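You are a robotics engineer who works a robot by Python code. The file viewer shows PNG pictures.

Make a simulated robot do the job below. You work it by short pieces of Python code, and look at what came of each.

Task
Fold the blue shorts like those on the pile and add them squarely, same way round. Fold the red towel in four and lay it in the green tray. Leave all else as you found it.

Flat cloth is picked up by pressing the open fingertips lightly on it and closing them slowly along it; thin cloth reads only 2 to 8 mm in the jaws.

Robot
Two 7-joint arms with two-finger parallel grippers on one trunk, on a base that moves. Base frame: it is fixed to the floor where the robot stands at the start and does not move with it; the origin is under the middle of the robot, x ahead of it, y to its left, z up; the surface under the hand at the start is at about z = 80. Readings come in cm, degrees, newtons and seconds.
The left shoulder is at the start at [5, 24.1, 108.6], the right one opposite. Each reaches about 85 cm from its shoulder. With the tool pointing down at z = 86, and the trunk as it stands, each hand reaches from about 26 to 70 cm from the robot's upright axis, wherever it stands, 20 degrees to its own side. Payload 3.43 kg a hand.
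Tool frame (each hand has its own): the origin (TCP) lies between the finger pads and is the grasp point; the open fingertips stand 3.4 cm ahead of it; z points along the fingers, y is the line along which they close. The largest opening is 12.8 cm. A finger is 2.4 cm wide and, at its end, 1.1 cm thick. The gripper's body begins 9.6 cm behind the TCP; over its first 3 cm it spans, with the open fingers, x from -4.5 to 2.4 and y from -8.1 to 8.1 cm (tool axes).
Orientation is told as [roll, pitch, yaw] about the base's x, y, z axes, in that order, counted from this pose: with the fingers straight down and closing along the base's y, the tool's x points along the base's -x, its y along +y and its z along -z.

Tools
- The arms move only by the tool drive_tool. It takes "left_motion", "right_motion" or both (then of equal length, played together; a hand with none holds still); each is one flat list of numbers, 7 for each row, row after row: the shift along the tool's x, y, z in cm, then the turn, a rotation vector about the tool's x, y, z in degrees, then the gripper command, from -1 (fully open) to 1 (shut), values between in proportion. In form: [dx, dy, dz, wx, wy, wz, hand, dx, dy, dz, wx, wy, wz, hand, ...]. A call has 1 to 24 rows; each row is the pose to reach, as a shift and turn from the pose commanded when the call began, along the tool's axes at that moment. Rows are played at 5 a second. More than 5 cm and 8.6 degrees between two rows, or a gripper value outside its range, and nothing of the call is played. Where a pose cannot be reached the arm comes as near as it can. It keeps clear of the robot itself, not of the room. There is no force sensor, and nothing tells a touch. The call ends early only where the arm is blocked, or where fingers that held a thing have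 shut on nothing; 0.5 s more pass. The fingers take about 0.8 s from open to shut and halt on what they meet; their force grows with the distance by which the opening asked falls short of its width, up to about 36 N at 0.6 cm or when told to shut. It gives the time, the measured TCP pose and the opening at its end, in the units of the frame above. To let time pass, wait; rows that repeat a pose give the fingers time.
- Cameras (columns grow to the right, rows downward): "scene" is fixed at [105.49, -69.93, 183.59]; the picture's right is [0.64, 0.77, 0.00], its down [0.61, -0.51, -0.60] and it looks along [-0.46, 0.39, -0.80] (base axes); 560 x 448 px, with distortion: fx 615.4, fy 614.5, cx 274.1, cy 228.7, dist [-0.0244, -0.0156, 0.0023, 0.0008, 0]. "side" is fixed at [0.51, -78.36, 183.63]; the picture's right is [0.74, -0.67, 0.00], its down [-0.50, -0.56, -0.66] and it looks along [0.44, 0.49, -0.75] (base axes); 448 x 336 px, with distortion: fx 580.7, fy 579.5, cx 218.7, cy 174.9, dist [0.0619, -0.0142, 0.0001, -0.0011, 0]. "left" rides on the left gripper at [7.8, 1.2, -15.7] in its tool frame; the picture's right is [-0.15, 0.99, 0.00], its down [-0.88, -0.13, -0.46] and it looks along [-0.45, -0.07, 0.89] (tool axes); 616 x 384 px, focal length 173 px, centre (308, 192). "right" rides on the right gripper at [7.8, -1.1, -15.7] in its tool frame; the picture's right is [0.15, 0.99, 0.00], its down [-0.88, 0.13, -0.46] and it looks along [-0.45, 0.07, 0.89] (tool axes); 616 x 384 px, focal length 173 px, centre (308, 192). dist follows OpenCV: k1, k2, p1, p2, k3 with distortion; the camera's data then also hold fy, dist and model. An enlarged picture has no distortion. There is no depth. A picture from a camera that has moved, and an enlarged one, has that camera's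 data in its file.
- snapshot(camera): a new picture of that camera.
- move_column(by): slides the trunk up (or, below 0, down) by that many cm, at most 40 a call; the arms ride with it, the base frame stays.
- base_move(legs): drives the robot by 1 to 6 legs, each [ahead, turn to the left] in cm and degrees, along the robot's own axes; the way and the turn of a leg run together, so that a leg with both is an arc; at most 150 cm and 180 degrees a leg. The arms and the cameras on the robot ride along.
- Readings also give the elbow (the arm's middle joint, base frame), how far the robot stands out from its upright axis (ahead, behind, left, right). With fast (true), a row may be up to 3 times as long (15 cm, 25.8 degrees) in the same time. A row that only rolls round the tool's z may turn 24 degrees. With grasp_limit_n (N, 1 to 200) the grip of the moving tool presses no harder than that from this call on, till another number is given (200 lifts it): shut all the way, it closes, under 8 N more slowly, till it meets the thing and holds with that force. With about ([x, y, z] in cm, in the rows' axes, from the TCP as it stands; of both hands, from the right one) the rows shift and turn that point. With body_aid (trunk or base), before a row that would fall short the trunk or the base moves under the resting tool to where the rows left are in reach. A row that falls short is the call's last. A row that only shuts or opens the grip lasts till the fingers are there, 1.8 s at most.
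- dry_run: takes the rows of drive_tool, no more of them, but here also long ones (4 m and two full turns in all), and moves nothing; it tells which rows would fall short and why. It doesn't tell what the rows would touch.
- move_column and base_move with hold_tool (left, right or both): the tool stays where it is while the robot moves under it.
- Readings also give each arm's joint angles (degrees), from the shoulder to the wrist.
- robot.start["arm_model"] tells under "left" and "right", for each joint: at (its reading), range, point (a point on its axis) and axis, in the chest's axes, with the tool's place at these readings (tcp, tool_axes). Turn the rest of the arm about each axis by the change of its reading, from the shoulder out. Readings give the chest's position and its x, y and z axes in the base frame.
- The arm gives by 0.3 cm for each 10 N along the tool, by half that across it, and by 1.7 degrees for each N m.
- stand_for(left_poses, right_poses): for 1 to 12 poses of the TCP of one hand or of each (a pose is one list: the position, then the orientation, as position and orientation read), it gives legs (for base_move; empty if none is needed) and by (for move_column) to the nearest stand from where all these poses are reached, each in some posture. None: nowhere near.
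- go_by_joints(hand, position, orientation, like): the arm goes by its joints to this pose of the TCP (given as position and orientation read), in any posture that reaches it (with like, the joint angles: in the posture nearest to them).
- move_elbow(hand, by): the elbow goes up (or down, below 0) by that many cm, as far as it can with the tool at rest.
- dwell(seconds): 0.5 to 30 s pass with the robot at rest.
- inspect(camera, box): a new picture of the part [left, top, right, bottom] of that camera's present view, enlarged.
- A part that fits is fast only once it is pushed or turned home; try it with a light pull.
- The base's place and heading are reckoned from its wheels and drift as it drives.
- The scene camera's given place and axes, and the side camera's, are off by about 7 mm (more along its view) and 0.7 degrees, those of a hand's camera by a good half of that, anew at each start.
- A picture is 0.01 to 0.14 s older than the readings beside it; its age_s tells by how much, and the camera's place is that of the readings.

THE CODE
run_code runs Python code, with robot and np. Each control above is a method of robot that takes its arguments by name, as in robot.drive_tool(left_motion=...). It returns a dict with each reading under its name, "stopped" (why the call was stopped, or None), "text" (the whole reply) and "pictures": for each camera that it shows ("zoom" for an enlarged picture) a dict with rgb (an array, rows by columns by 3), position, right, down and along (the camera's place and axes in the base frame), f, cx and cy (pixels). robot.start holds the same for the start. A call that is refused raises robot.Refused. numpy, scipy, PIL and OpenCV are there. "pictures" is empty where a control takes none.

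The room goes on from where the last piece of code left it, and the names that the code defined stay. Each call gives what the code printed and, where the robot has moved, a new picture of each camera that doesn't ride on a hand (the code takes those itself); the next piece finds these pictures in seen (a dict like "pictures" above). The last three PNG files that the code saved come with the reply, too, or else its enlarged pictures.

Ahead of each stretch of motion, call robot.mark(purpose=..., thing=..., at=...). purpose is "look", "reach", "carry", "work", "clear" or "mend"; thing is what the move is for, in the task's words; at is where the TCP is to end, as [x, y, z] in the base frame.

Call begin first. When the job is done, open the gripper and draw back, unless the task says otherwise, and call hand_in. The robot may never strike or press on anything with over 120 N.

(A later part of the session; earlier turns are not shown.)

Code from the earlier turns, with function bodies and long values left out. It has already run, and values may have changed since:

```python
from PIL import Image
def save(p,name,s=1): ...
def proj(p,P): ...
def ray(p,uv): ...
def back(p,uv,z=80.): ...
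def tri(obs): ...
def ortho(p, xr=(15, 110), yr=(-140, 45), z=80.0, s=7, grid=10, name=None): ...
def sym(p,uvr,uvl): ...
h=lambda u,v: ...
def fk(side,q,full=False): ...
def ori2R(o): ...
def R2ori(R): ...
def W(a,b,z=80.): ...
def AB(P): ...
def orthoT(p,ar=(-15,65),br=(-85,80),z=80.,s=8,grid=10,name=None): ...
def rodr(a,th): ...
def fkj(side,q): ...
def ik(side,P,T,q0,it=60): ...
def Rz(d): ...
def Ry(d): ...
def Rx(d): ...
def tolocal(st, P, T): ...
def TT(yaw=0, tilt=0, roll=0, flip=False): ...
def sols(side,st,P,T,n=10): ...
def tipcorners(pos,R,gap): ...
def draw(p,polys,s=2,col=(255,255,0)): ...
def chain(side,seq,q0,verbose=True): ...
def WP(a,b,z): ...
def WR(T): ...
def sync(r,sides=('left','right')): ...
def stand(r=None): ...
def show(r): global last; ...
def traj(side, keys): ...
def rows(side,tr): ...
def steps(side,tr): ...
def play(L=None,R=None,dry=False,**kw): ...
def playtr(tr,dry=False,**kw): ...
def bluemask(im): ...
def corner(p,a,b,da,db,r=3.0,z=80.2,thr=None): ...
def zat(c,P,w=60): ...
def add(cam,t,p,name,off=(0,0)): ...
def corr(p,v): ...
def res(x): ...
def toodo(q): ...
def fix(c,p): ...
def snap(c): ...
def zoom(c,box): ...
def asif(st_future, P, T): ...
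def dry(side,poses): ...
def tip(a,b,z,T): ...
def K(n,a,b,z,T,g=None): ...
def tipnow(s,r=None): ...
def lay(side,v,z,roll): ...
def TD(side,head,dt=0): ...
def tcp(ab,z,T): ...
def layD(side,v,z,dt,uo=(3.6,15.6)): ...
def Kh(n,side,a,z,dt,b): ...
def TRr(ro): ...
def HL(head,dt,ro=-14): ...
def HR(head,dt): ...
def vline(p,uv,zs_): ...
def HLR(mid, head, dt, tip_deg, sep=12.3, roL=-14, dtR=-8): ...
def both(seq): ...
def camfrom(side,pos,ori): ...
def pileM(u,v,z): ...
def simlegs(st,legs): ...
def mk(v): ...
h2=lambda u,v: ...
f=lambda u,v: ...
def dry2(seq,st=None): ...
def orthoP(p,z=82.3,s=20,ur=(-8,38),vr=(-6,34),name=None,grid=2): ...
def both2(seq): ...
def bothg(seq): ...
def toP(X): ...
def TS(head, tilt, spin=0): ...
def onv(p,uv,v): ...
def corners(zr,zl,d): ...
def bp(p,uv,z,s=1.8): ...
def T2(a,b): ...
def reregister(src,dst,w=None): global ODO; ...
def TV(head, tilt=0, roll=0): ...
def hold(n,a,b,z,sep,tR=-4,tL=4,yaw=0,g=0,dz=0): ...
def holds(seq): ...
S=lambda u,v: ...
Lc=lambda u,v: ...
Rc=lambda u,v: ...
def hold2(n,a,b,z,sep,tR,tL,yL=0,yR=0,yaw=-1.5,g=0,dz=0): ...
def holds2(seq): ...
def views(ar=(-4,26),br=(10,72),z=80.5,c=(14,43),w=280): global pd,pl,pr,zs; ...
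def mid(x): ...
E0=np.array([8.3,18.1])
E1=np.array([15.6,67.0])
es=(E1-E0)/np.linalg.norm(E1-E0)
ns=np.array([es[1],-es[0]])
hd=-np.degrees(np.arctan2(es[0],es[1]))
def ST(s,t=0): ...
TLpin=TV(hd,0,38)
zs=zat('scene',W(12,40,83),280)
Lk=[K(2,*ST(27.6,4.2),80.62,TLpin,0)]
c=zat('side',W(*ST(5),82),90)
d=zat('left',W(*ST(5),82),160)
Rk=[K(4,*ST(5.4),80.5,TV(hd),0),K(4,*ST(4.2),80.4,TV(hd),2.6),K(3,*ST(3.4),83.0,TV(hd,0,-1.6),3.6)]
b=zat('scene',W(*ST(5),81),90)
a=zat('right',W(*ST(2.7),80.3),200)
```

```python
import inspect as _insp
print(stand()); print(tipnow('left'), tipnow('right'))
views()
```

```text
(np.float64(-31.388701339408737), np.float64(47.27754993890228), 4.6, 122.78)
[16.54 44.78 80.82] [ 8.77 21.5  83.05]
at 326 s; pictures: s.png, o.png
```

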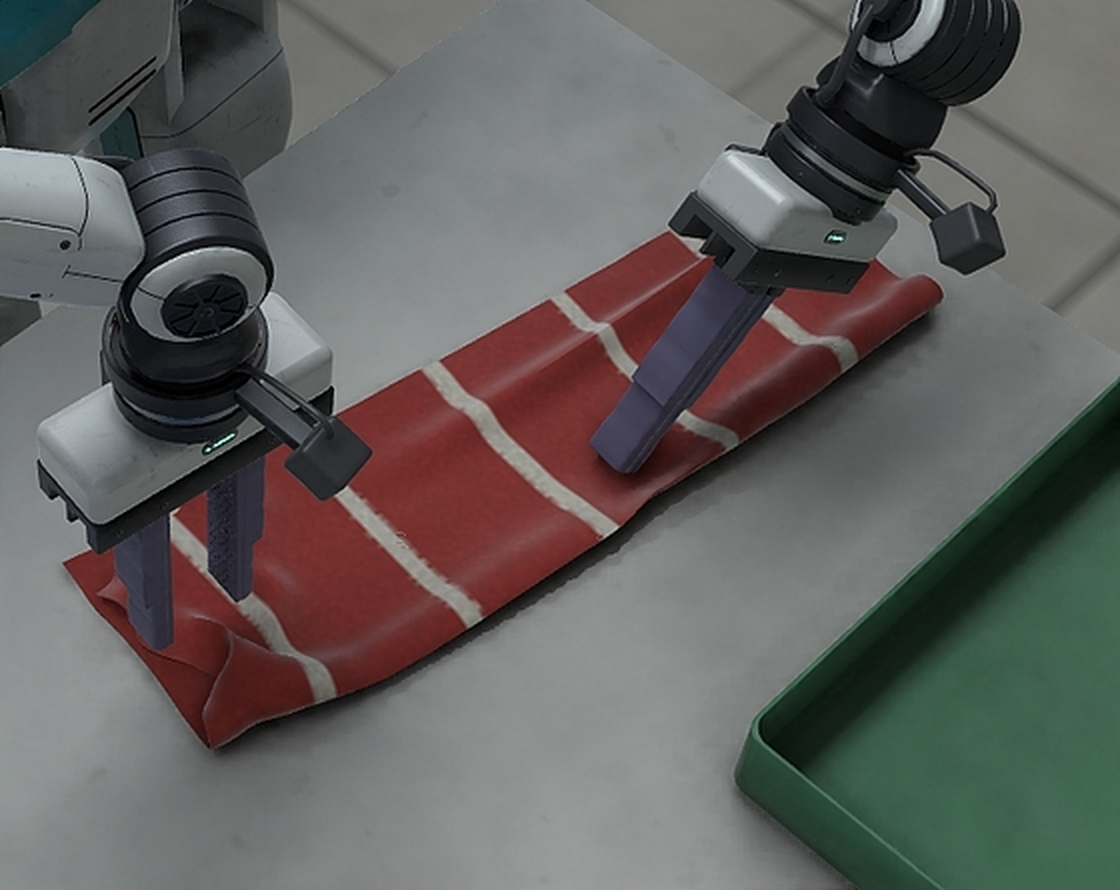

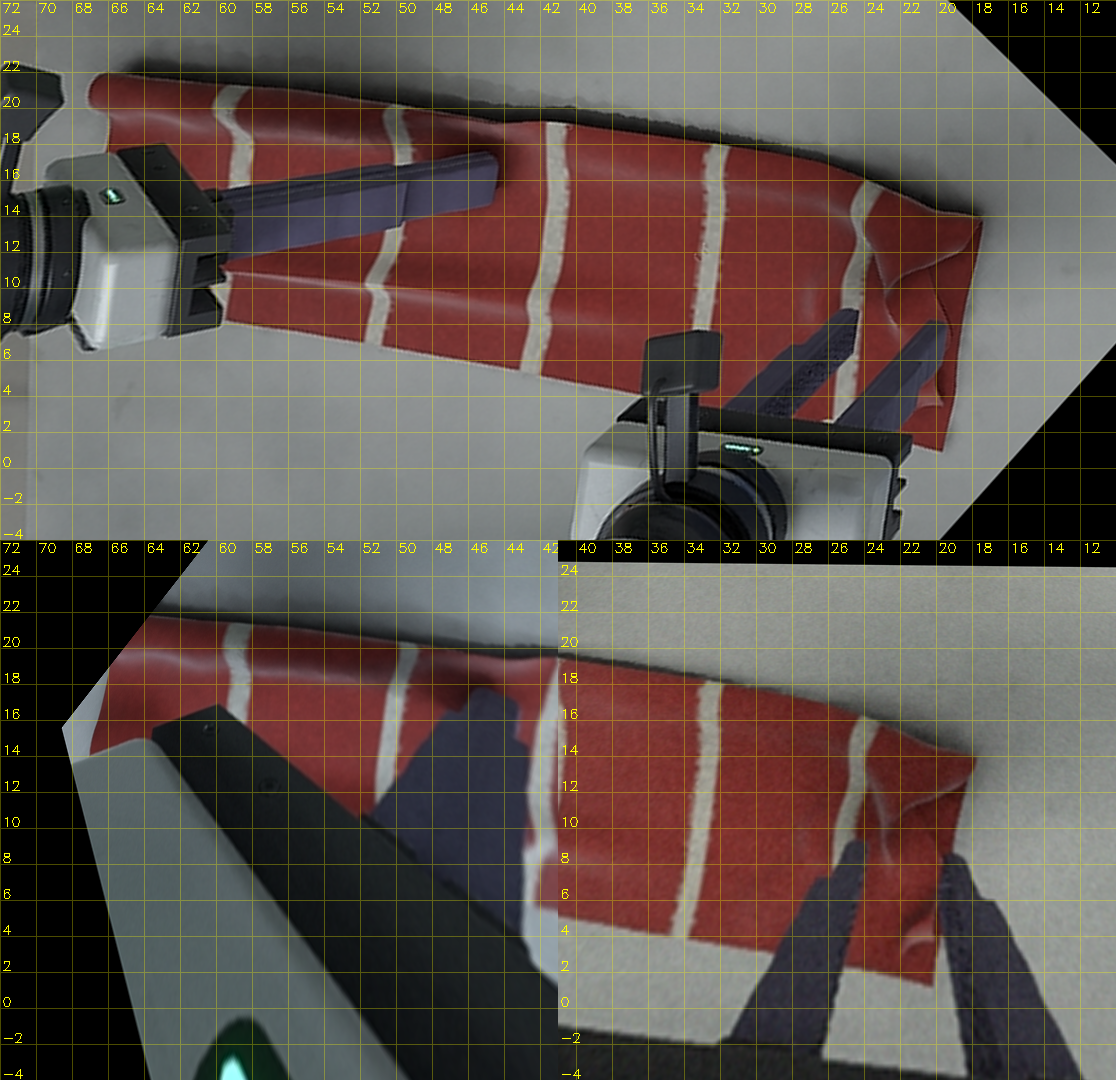

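```python
z1=zat('scene',W(8,21,81),100); save(z1,'a.png',2)
z2=zat('side',W(8,21,81),90); save(z2,'b.png',2)
z3=zat('right',W(8,21,80.5),200); save(z3,'c.png',2)
```

```text
at 326 s; pictures: a.png, b.png, c.png
```

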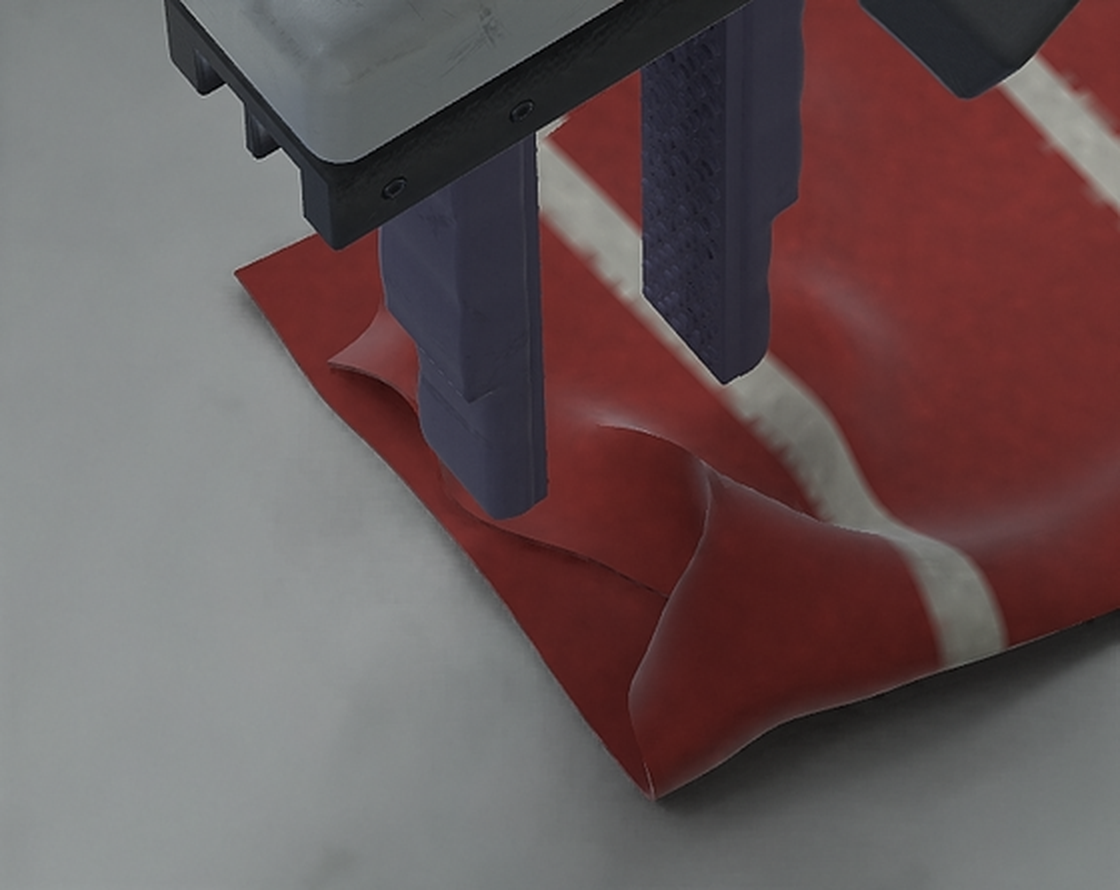

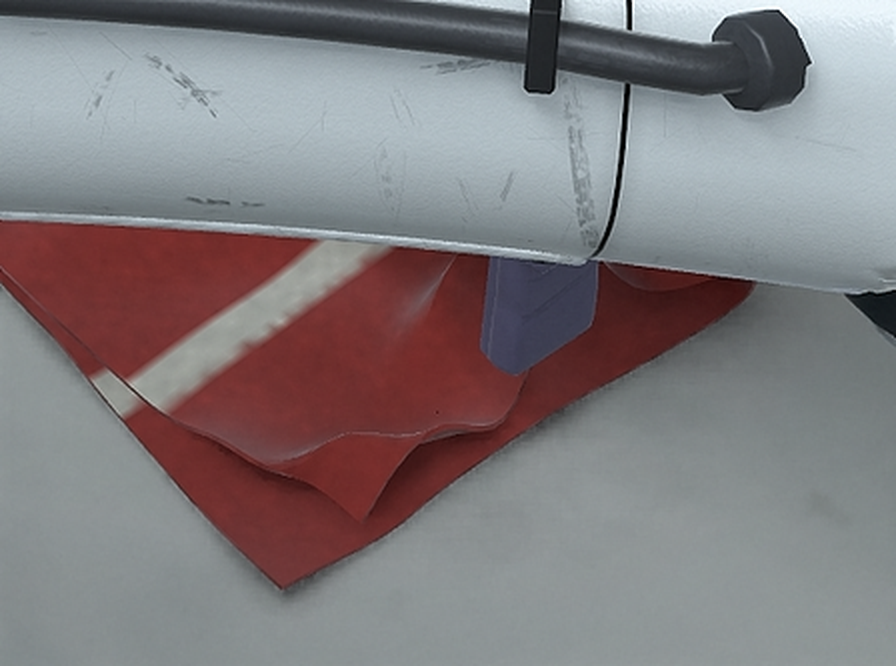

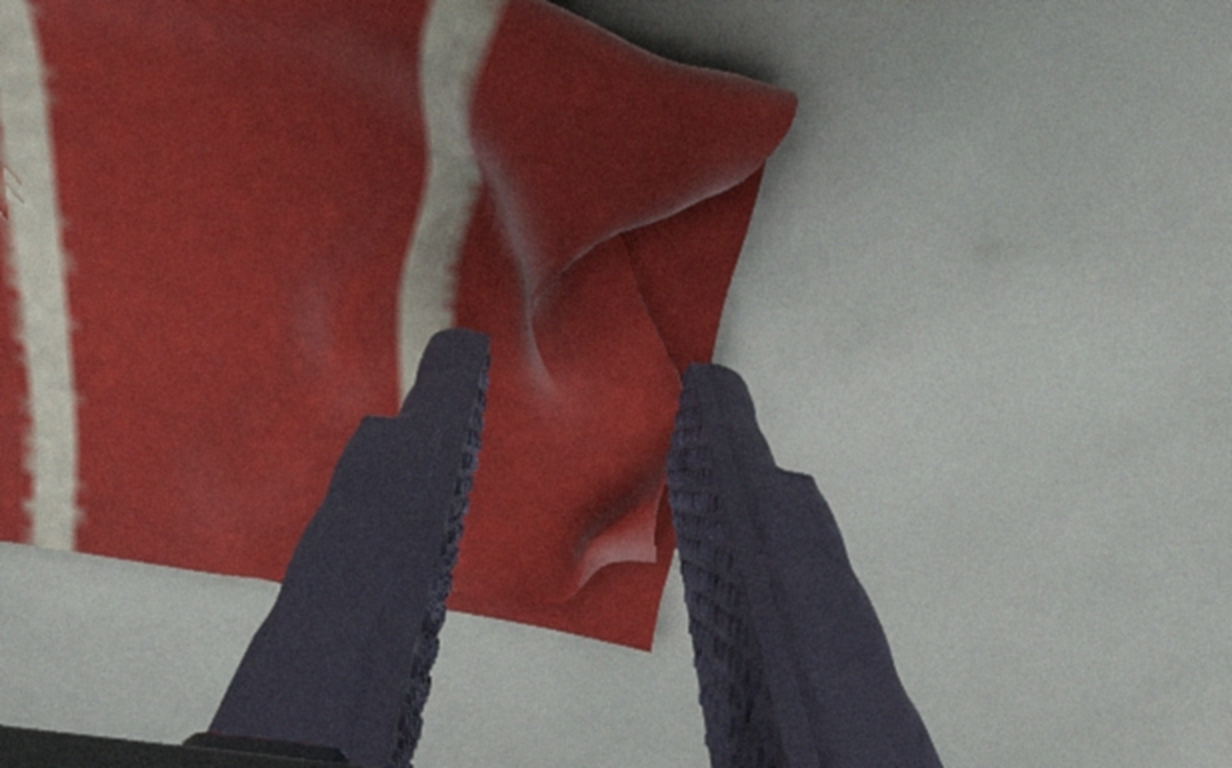

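```python
i1=orthoT(z3,(-1,16),(16,27),80.15,s=50,grid=1)
i2=orthoT(z1,(-1,16),(16,27),80.15,s=50,grid=1)
Image.fromarray(np.hstack([i1,i2])).save('o.png')
print(AB(z3['position']))
```

```text
[ 16.38987175  21.16061315 101.93528128]
at 326 s; pictures: o.png
```

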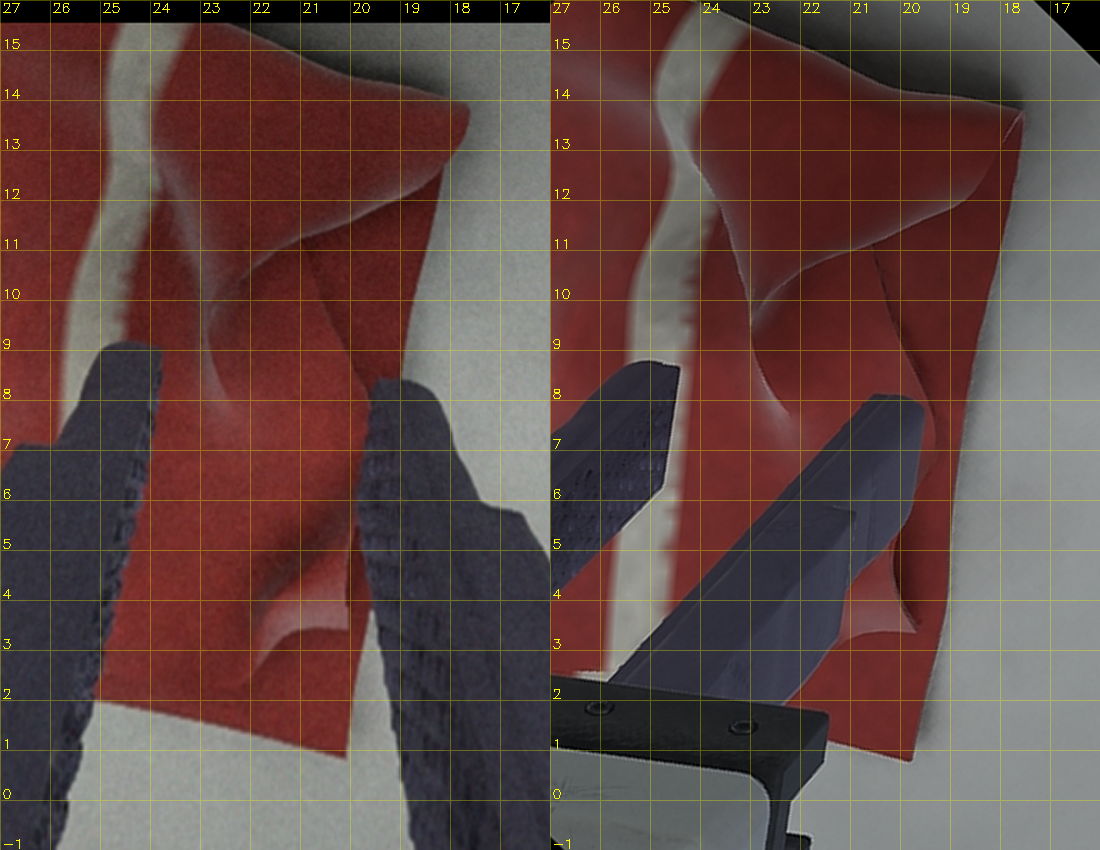

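```python
g0=4.1
face=np.array([9.2,19.45]); c0=face+es[:2]*g0/2 if len(es)>2 else face+es*g0/2
print(c0, es)
robot.mark(purpose='reach',thing='red towel',at=[float(v) for v in tip(*c0,80.0,TV(hd,0,-1.6))[0]])
r=play(R=[K(3,*c0,80.9,TV(hd,0,-1.6),g0),K(2,*c0,80.02,TV(hd,0,-1.6),g0)])
z1=zat('scene',W(8,21,81),100); save(z1,'a.png',2)
z3=zat('right',W(8,21,80.5),200); save(z3,'c.png',2)
print(tipnow('right'))
```

```text
[ 9.50267859 21.47753192] [0.14764809 0.98903996]
rows 5 {'right': (np.float64(0.9), np.float64(0.0))}
t 327.0 stopped None stand [-31.4  47.3   4.6 122.8]
  left ab [16.83 46.86 83.5 ] ori [37.9, 0.1, 174.7] gap 0.0 q [72.6, 17.1, -101.6, 68.3, -62.1, 48.0, 20.9] err [-0.01  0.02  0.2 ]
  right ab [ 9.51 21.39 83.67] ori [-1.3, -0.1, 174.6] gap 4.09 q [91.8, 59.5, -122.9, 112.2, -101.3, 59.6, 68.5] err [0.02 0.01 0.25]
[ 9.52 21.47 80.27]
at 327 s; pictures: scene, side, a.png, c.png
```

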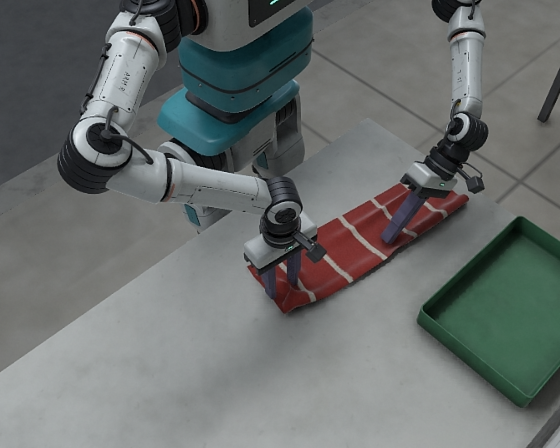

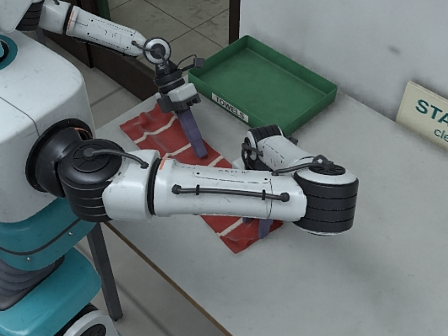

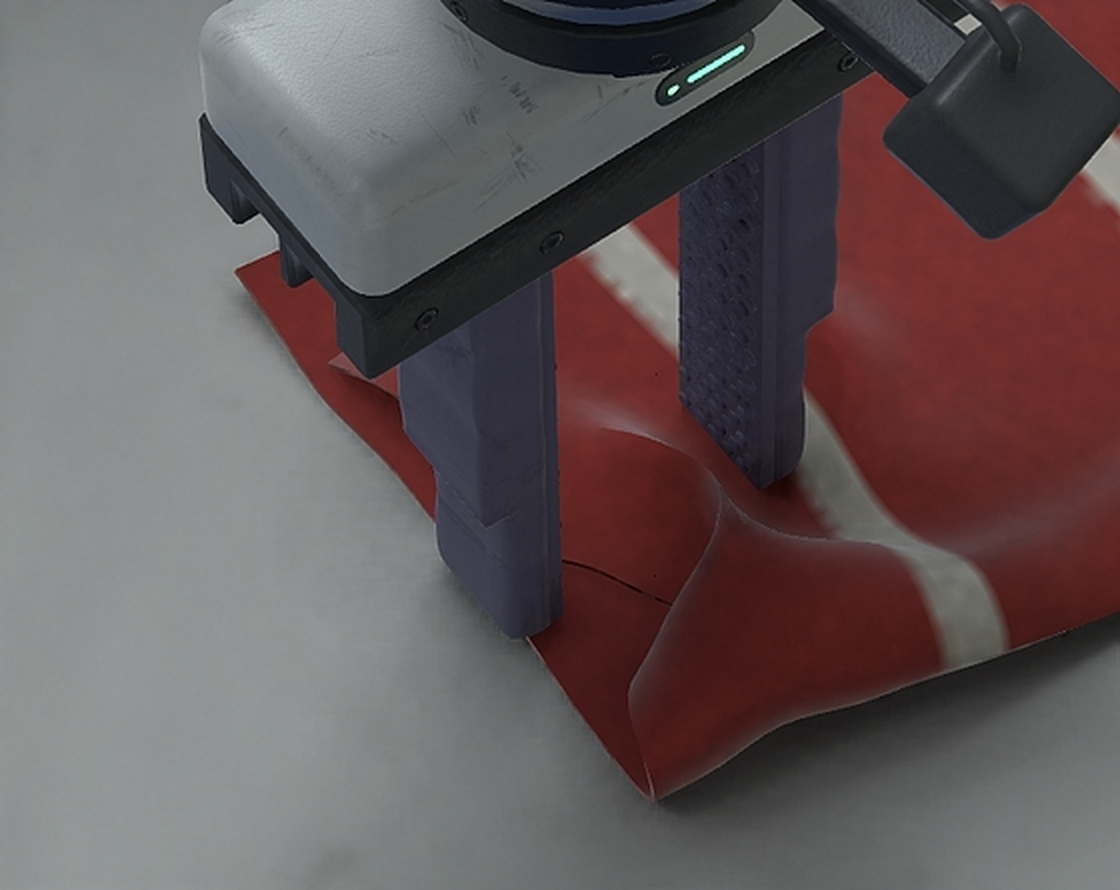

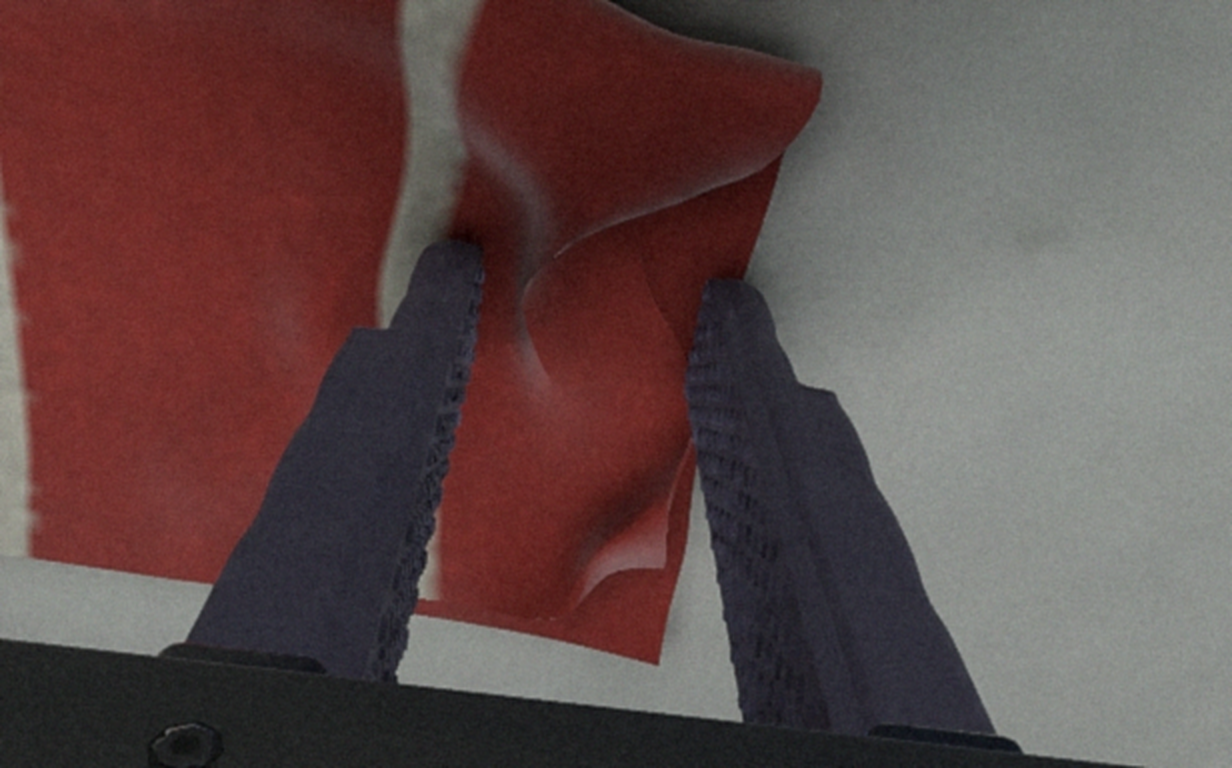

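```python
robot.mark(purpose='reach',thing='red towel',at=[float(v) for v in tip(*(c0+es*1.9),80.0,TV(hd,0,-3))[0]])
r=play(R=[K(1,*c0,80.02,TV(hd,0,-1.8),3.65),K(4,*(c0+es*0.95),80.02,TV(hd,0,-2.6),1.9)])
z1=zat('scene',W(8,21,81),100); save(z1,'a.png',2)
z3=zat('right',W(8,21,80.5),200); save(z3,'c.png',2)
z2=zat('side',W(8,21,81),90); save(z2,'b.png',2)
print(tipnow('right'))
```

```text
rows 5 {'right': (np.float64(0.4), np.float64(0.2))}
t 328.6 stopped None stand [-31.4  47.3   4.6 122.8]
  left ab [16.83 46.85 83.5 ] ori [37.9, 0.1, 174.7] gap 0.0 q [72.6, 17.1, -101.6, 68.3, -62.1, 48.0, 20.9] err [-0.01  0.01  0.2 ]
  right ab [ 9.73 22.25 83.66] ori [-2.2, 0.1, 174.5] gap 1.77 q [91.2, 58.8, -122.2, 112.0, -101.3, 59.0, 69.2] err [ 0.11 -0.01  0.24]
[ 9.75 22.38 80.26]
at 329 s; pictures: scene, side, a.png, c.png, b.png
```

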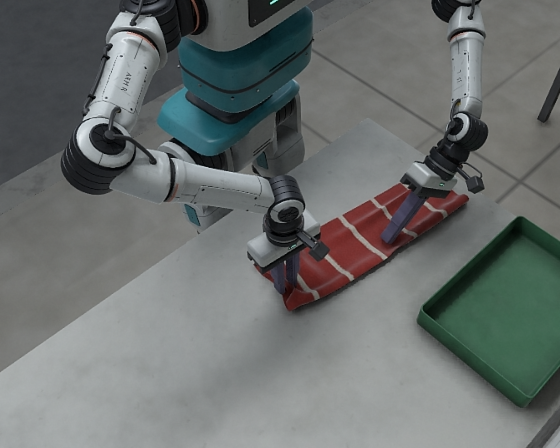

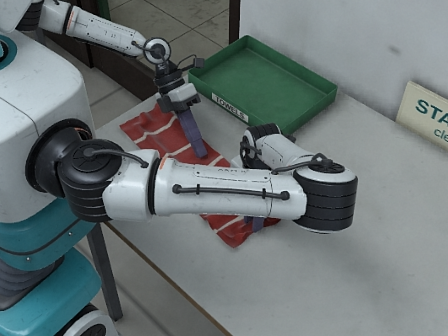

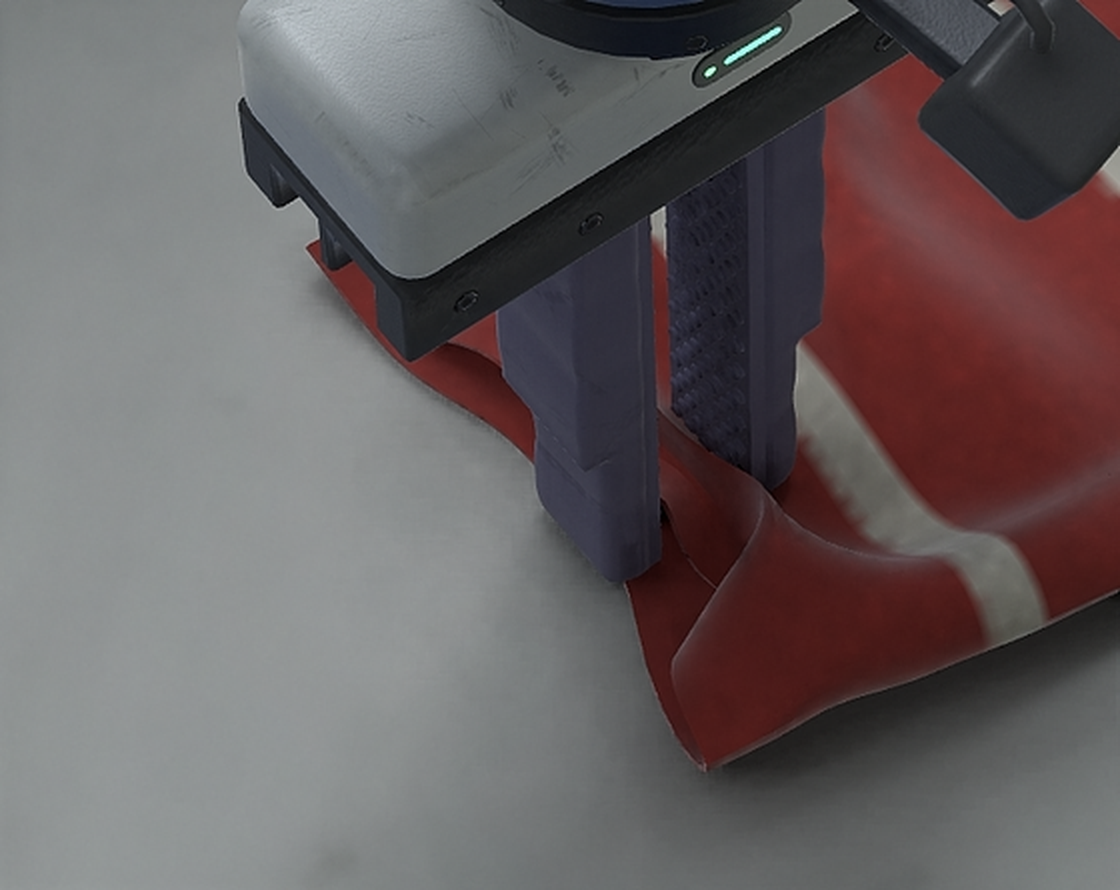

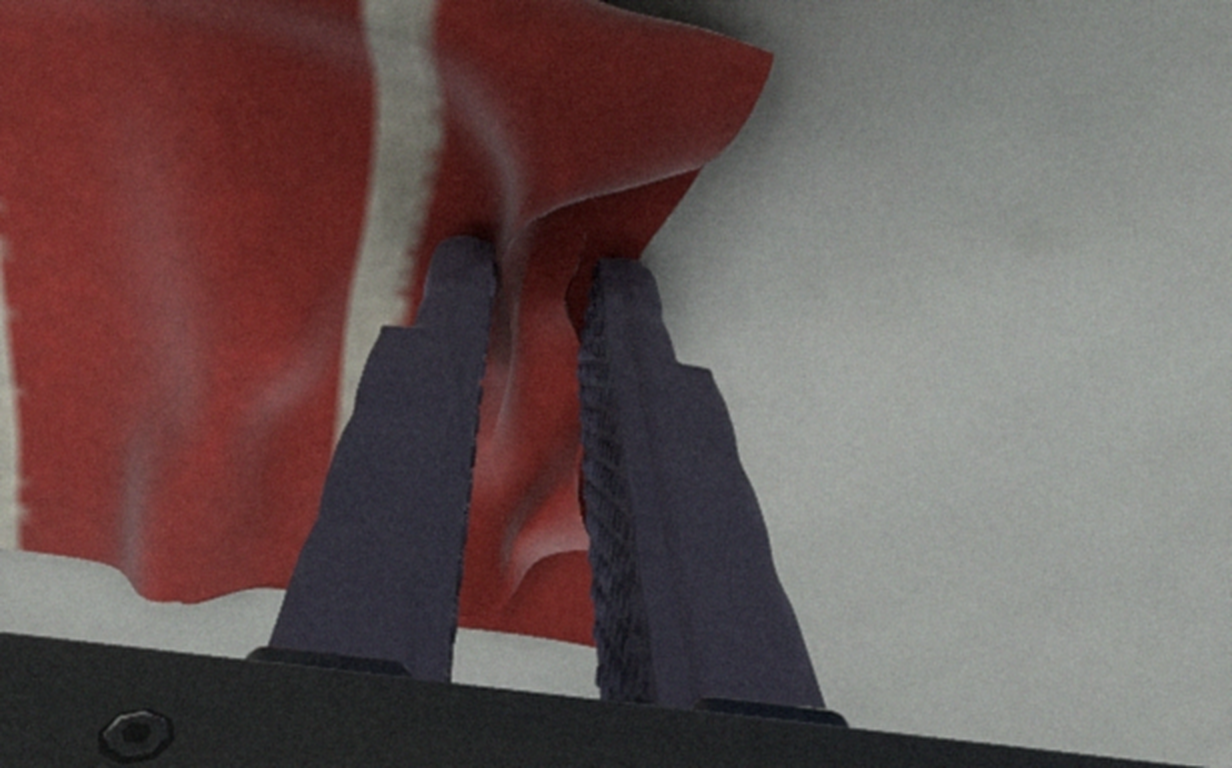

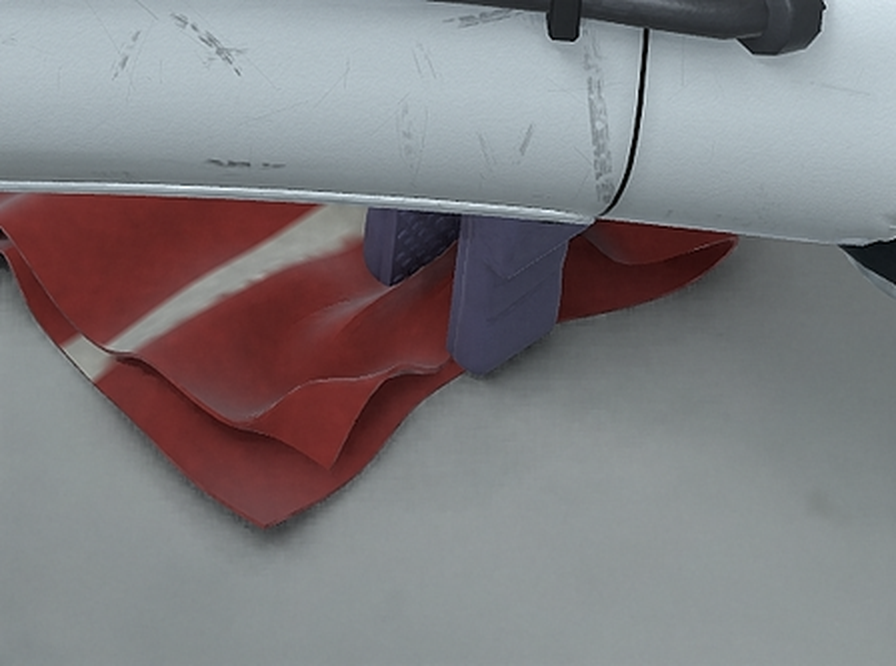

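```python
c1=c0+es*1.8
robot.mark(purpose='mend',thing='red towel',at=[float(v) for v in tip(*c1,80.0,TV(hd,0,-0.7))[0]])
r=play(R=[K(1,*(c0+es*1.0),80.05,TV(hd,0,-3.2),2.5),K(2,*c1,80.05,TV(hd,0,-3.0),3.5),K(2,*c1,79.97,TV(hd,0,-0.7),3.5)])
z3=zat('right',W(8,22,80.5),200); save(z3,'b.png',2)
print(tipnow('right'))
r=play(R=[K(2,*(c1+es*0.1),79.97,TV(hd,0,-0.8),2.6)])
z1=zat('scene',W(8,21,81),100); save(z1,'a.png',2)
z3=zat('right',W(8,22,80.5),200); save(z3,'c.png',2)
print(tipnow('right'))
```

```text
rows 5 {'right': (np.float64(0.4), np.float64(1.2))}
t 330.0 stopped None stand [-31.4  47.3   4.6 123. ]
  left ab [16.83 46.85 83.5 ] ori [37.9, 0.1, 174.7] gap 0.0 q [72.3, 17.0, -101.6, 68.0, -62.1, 48.0, 20.6] err [-0.01  0.01  0.2 ]
  right ab [ 9.83 23.21 83.65] ori [-0.5, 0.2, 174.5] gap 3.47 q [91.6, 55.5, -123.1, 111.6, -101.8, 59.8, 72.3] err [ 0.07 -0.01  0.28]
[ 9.84 23.24 80.25]
rows 2 {'right': (np.float64(0.0), np.float64(0.1))}
t 330.7 stopped None stand [-31.4  47.3   4.6 123. ]
  left ab [16.83 46.85 83.5 ] ori [37.9, 0.1, 174.7] gap 0.0 q [72.4, 17.0, -101.6, 68.1, -62.1, 48.0, 20.7] err [-0.01  0.01  0.2 ]
  right ab [ 9.86 23.3  83.64] ori [-0.5, -0.3, 174.5] gap 2.51 q [91.6, 55.2, -122.9, 111.2, -101.1, 60.0, 71.9] err [ 0.09 -0.01  0.27]
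[ 9.85 23.33 80.24]
at 331 s; pictures: scene, side, b.png, a.png, c.png
```

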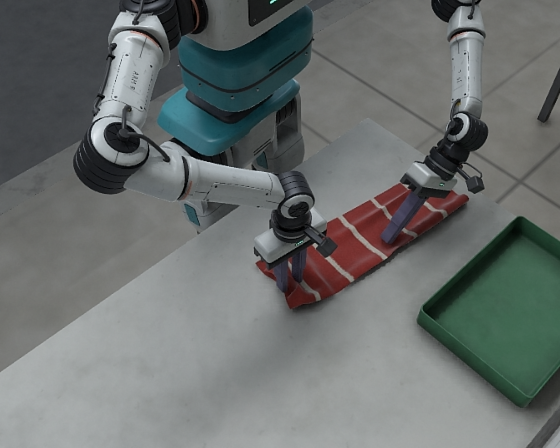

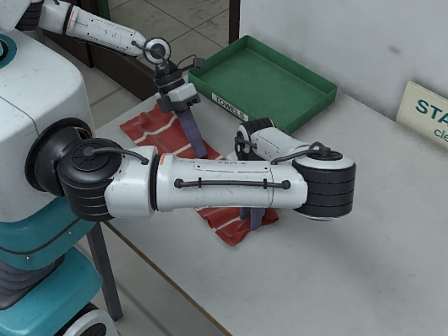

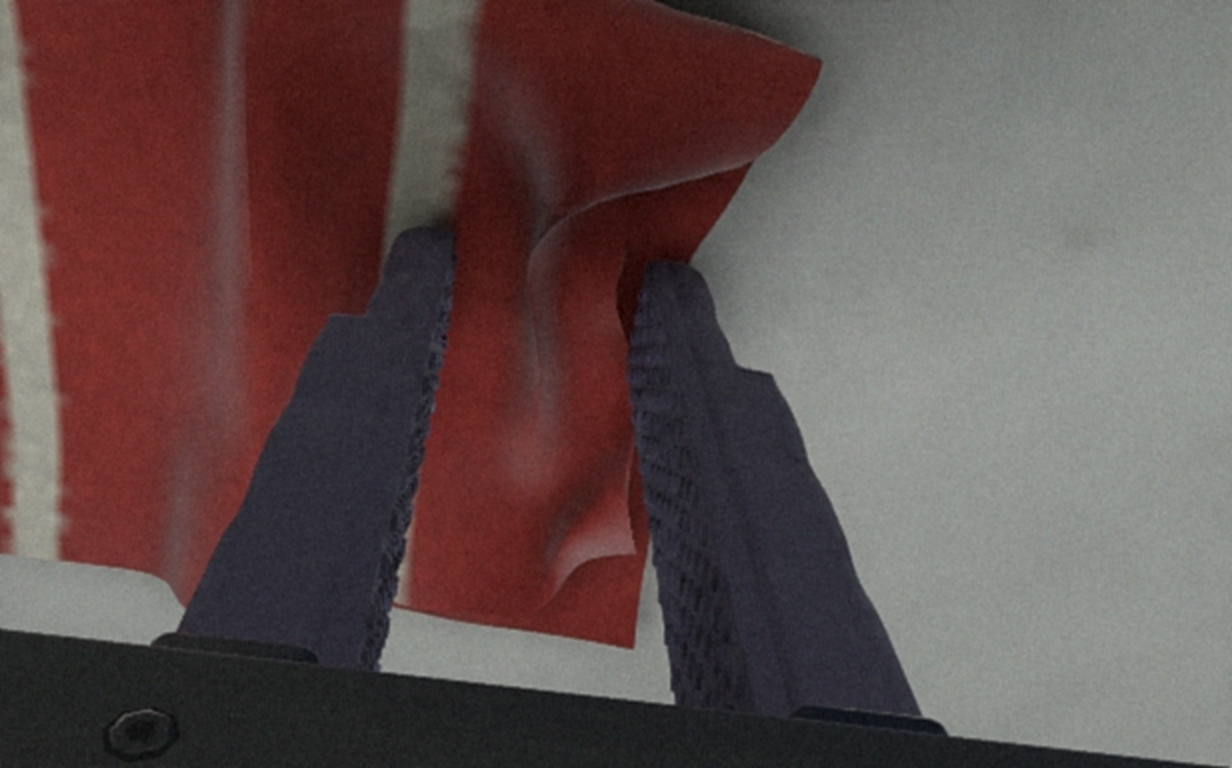

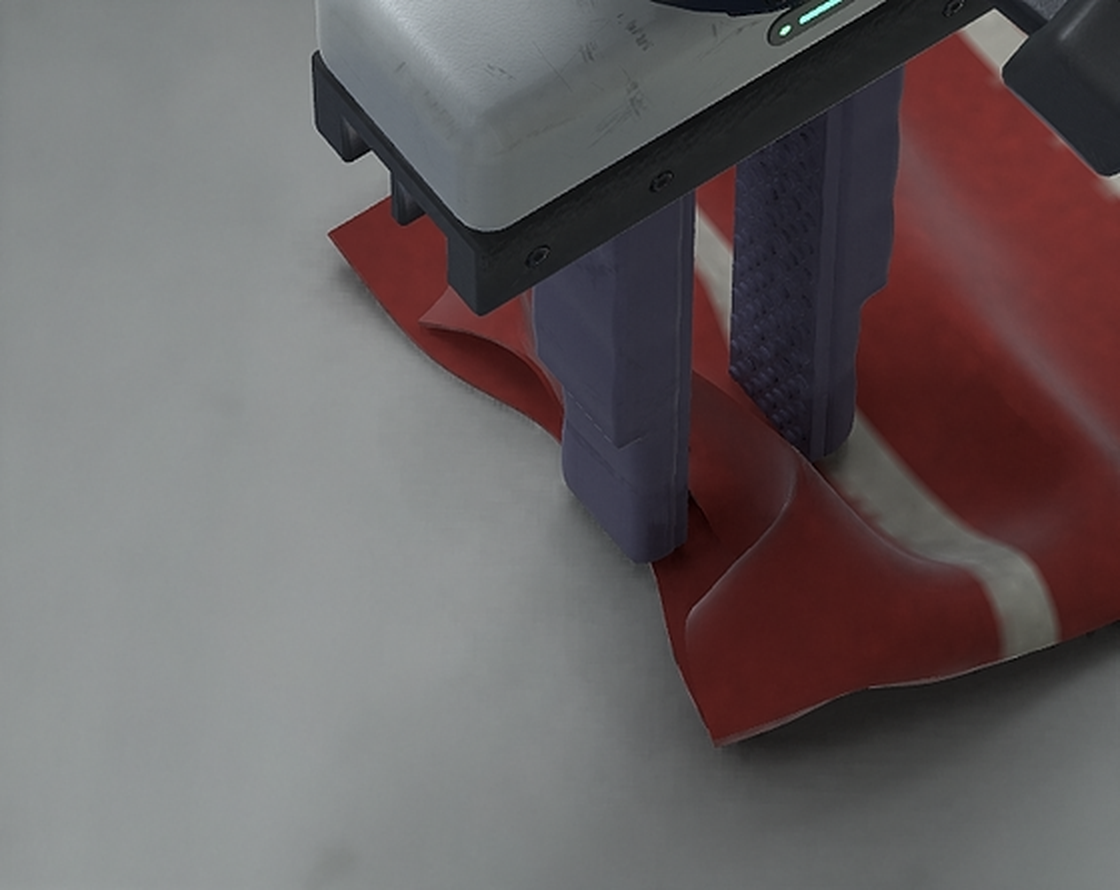

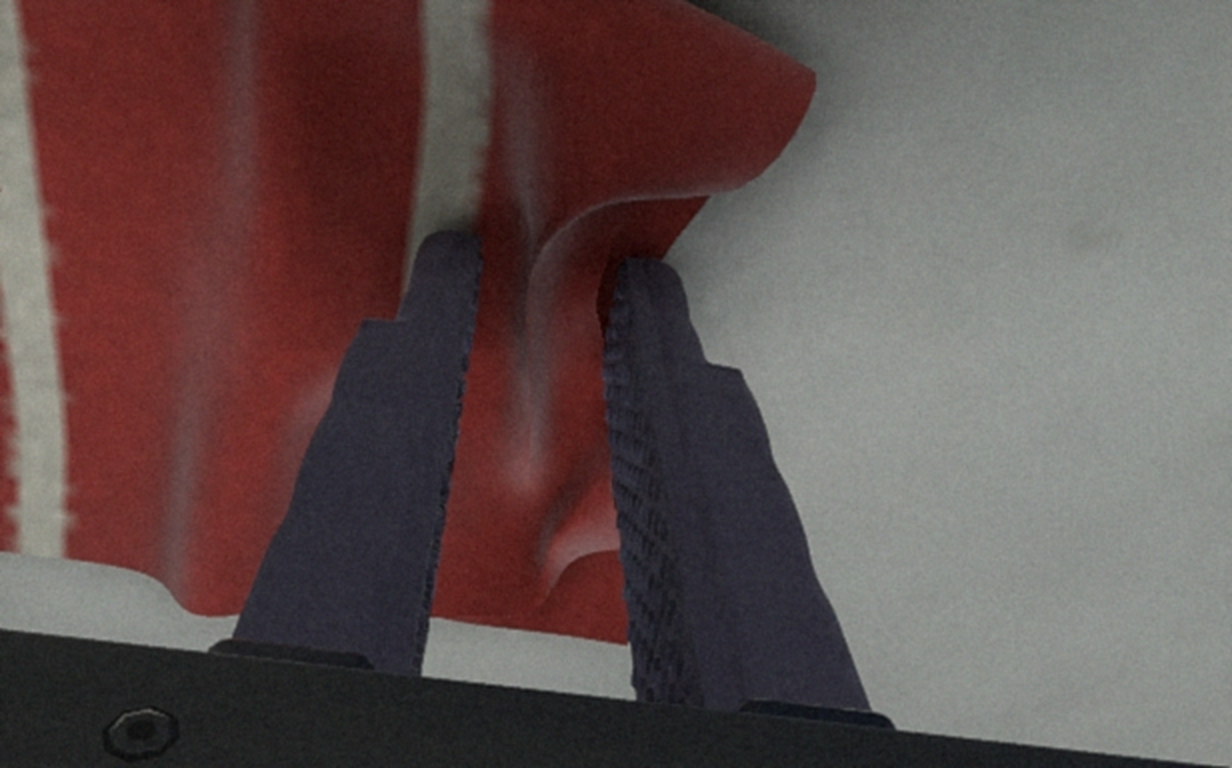

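```python
c2=c1+es*0.3
robot.mark(purpose='reach',thing='red towel',at=[float(v) for v in tip(*c2,80.0,TV(hd,0,-1))[0]])
r=play(R=[K(4,*(c1+es*0.25),79.97,TV(hd,0,-1.1),0.8),K(2,*c2,80.0,TV(hd,0,-1.2),0.0),K(2,*c2,80.0,TV(hd,0,-1.2),0.0)])
z1=zat('scene',W(8,22,81),100); save(z1,'a.png',2)
z3=zat('right',W(8,23,80.5),200); save(z3,'c.png',2)
z2=zat('side',W(8,22,81),90); save(z2,'b.png',2)
print(tipnow('right'))
```

```text
rows 8 {'right': (np.float64(0.0), np.float64(0.1))}
t 332.5 stopped None stand [-31.4  47.3   4.6 123. ]
  left ab [16.84 46.85 83.5 ] ori [37.9, 0.1, 174.7] gap 0.0 q [72.4, 17.0, -101.6, 68.1, -62.1, 48.0, 20.7] err [-0.    0.01  0.2 ]
  right ab [ 9.87 23.48 83.64] ori [-1.1, -0.1, 174.6] gap 0.35 q [91.4, 55.5, -122.7, 111.5, -101.3, 59.5, 71.9] err [ 0.07 -0.    0.24]
[ 9.88 23.54 80.24]
at 333 s; pictures: scene, side, a.png, c.png, b.png
```

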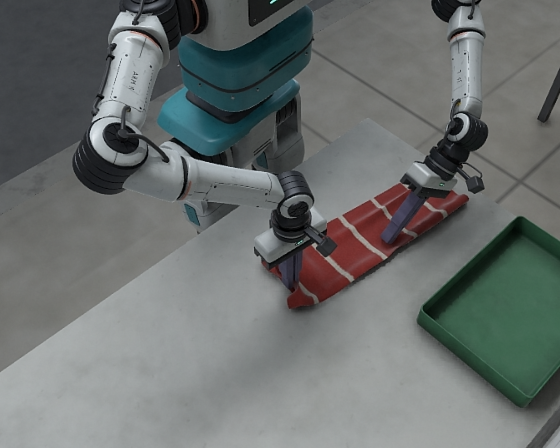

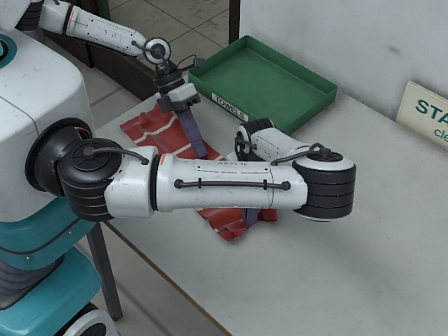

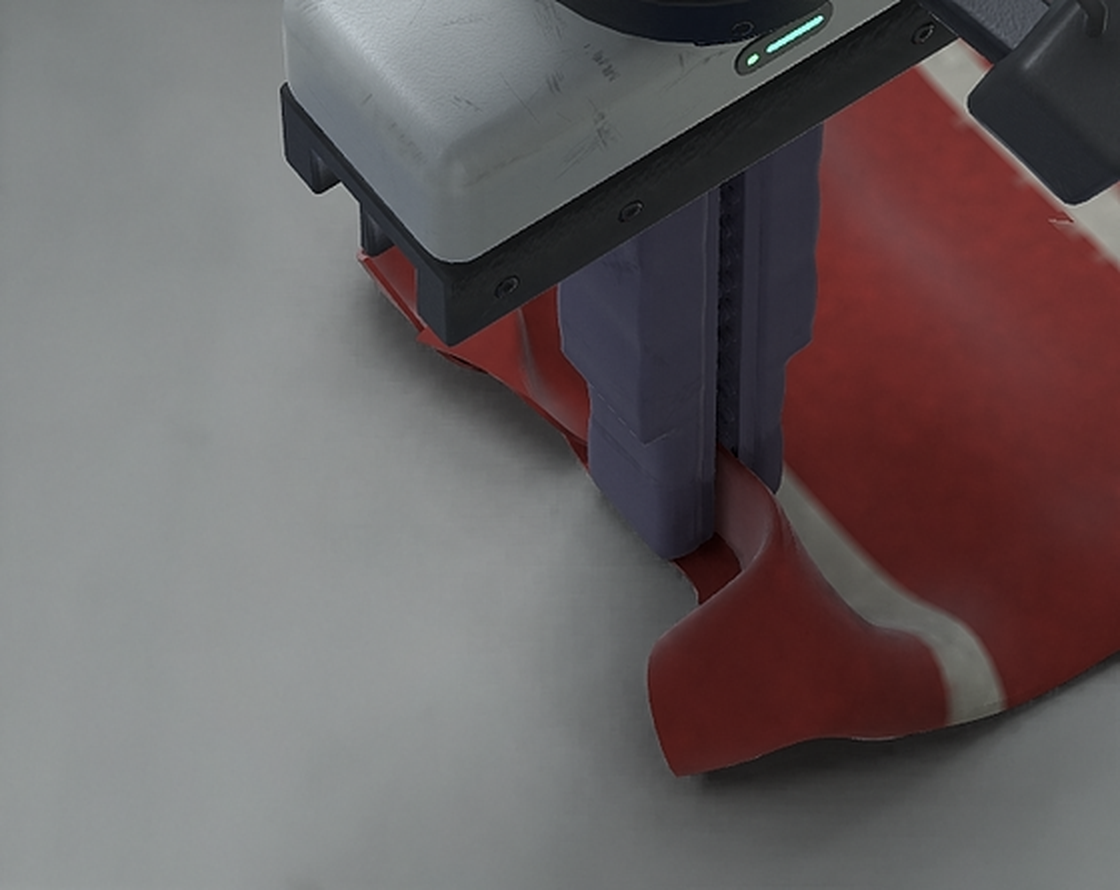

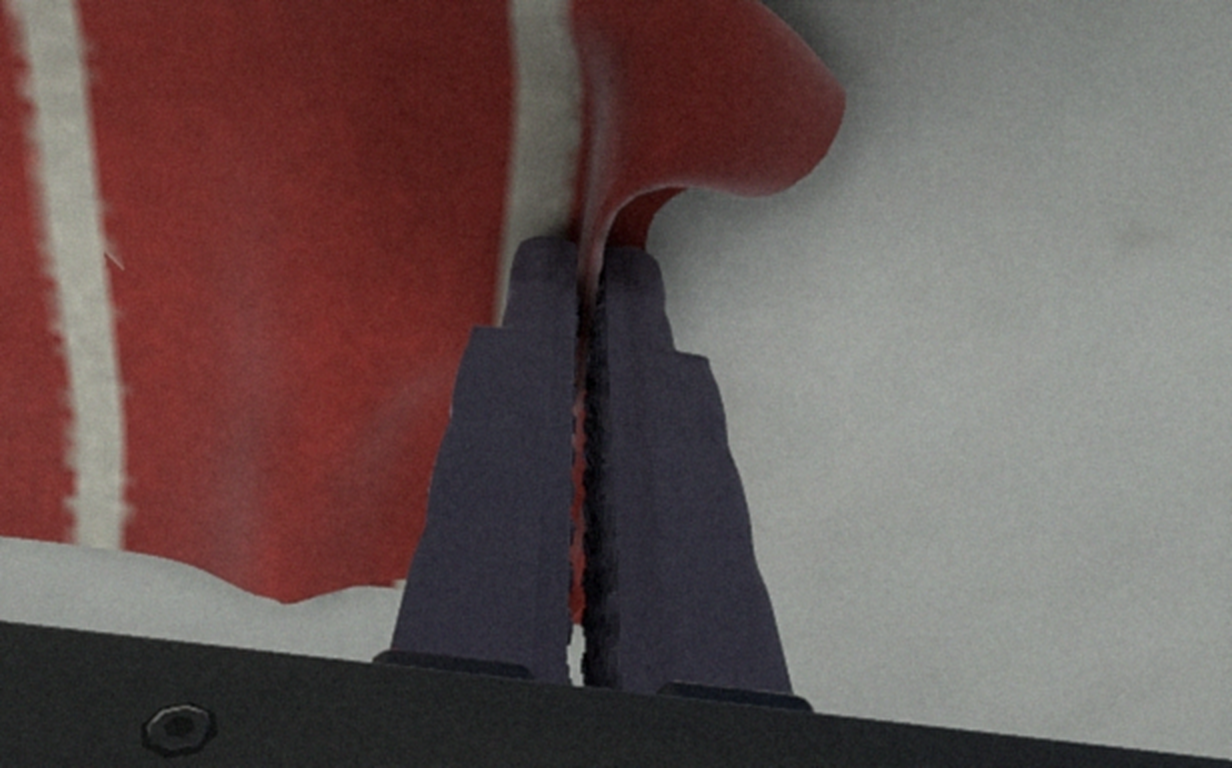

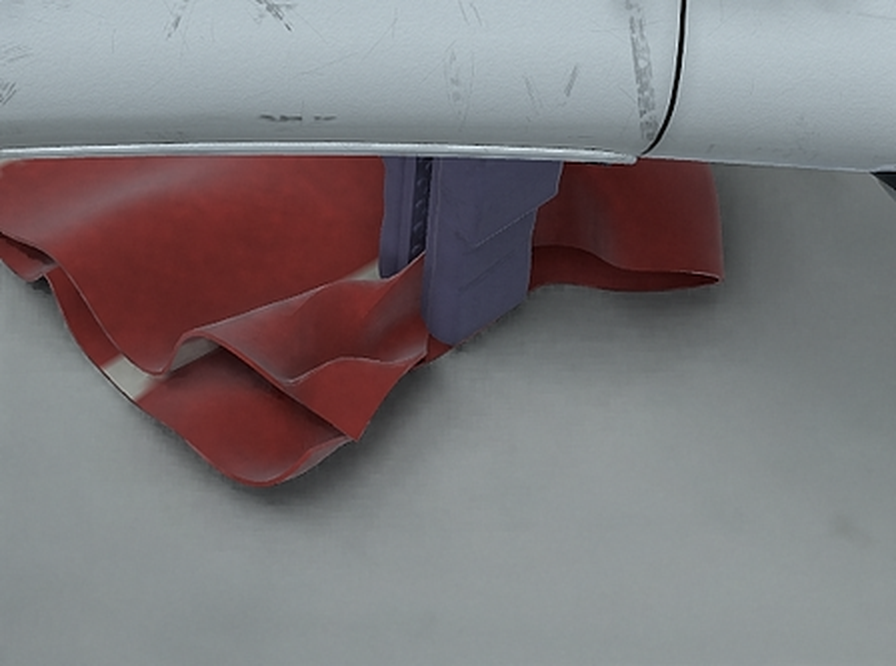

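```python
tR=0.7
robot.mark(purpose='work',thing='red towel',at=[float(v) for v in tip(*ST(9.2,tR),88,TV(hd,0,-2))[0]])
r=play(R=[K(2,*ST(6.0,tR),81.8,TV(hd,0,-1.2),0),K(4,*ST(9.2,tR),88,TV(hd,0,-2),0)])
z1=zat('scene',W(10,28,84),160); save(z1,'a.png',2)
z2=zat('side',W(10,28,84),140); save(z2,'b.png',2)
z3=zat('left',W(10,28,84),300); save(z3,'c.png',2)
print(tipnow('right'))
```

```text
rows 6 {'right': (np.float64(2.2), np.float64(0.2))}
t 334.2 stopped None stand [-31.4  47.3   4.6 122.5]
  left ab [16.85 46.86 83.5 ] ori [37.9, 0.0, 174.7] gap 0.0 q [73.0, 17.3, -101.6, 68.8, -62.1, 48.1, 21.3] err [0.01 0.02 0.2 ]
  right ab [10.37 27.02 91.42] ori [-1.9, 0.2, 174.6] gap 0.35 q [101.7, 53.8, -118.8, 116.7, -92.1, 67.7, 74.7] err [0.03 0.05 0.02]
[10.4  27.13 88.02]
at 334 s; pictures: scene, side, a.png, b.png, c.png
```

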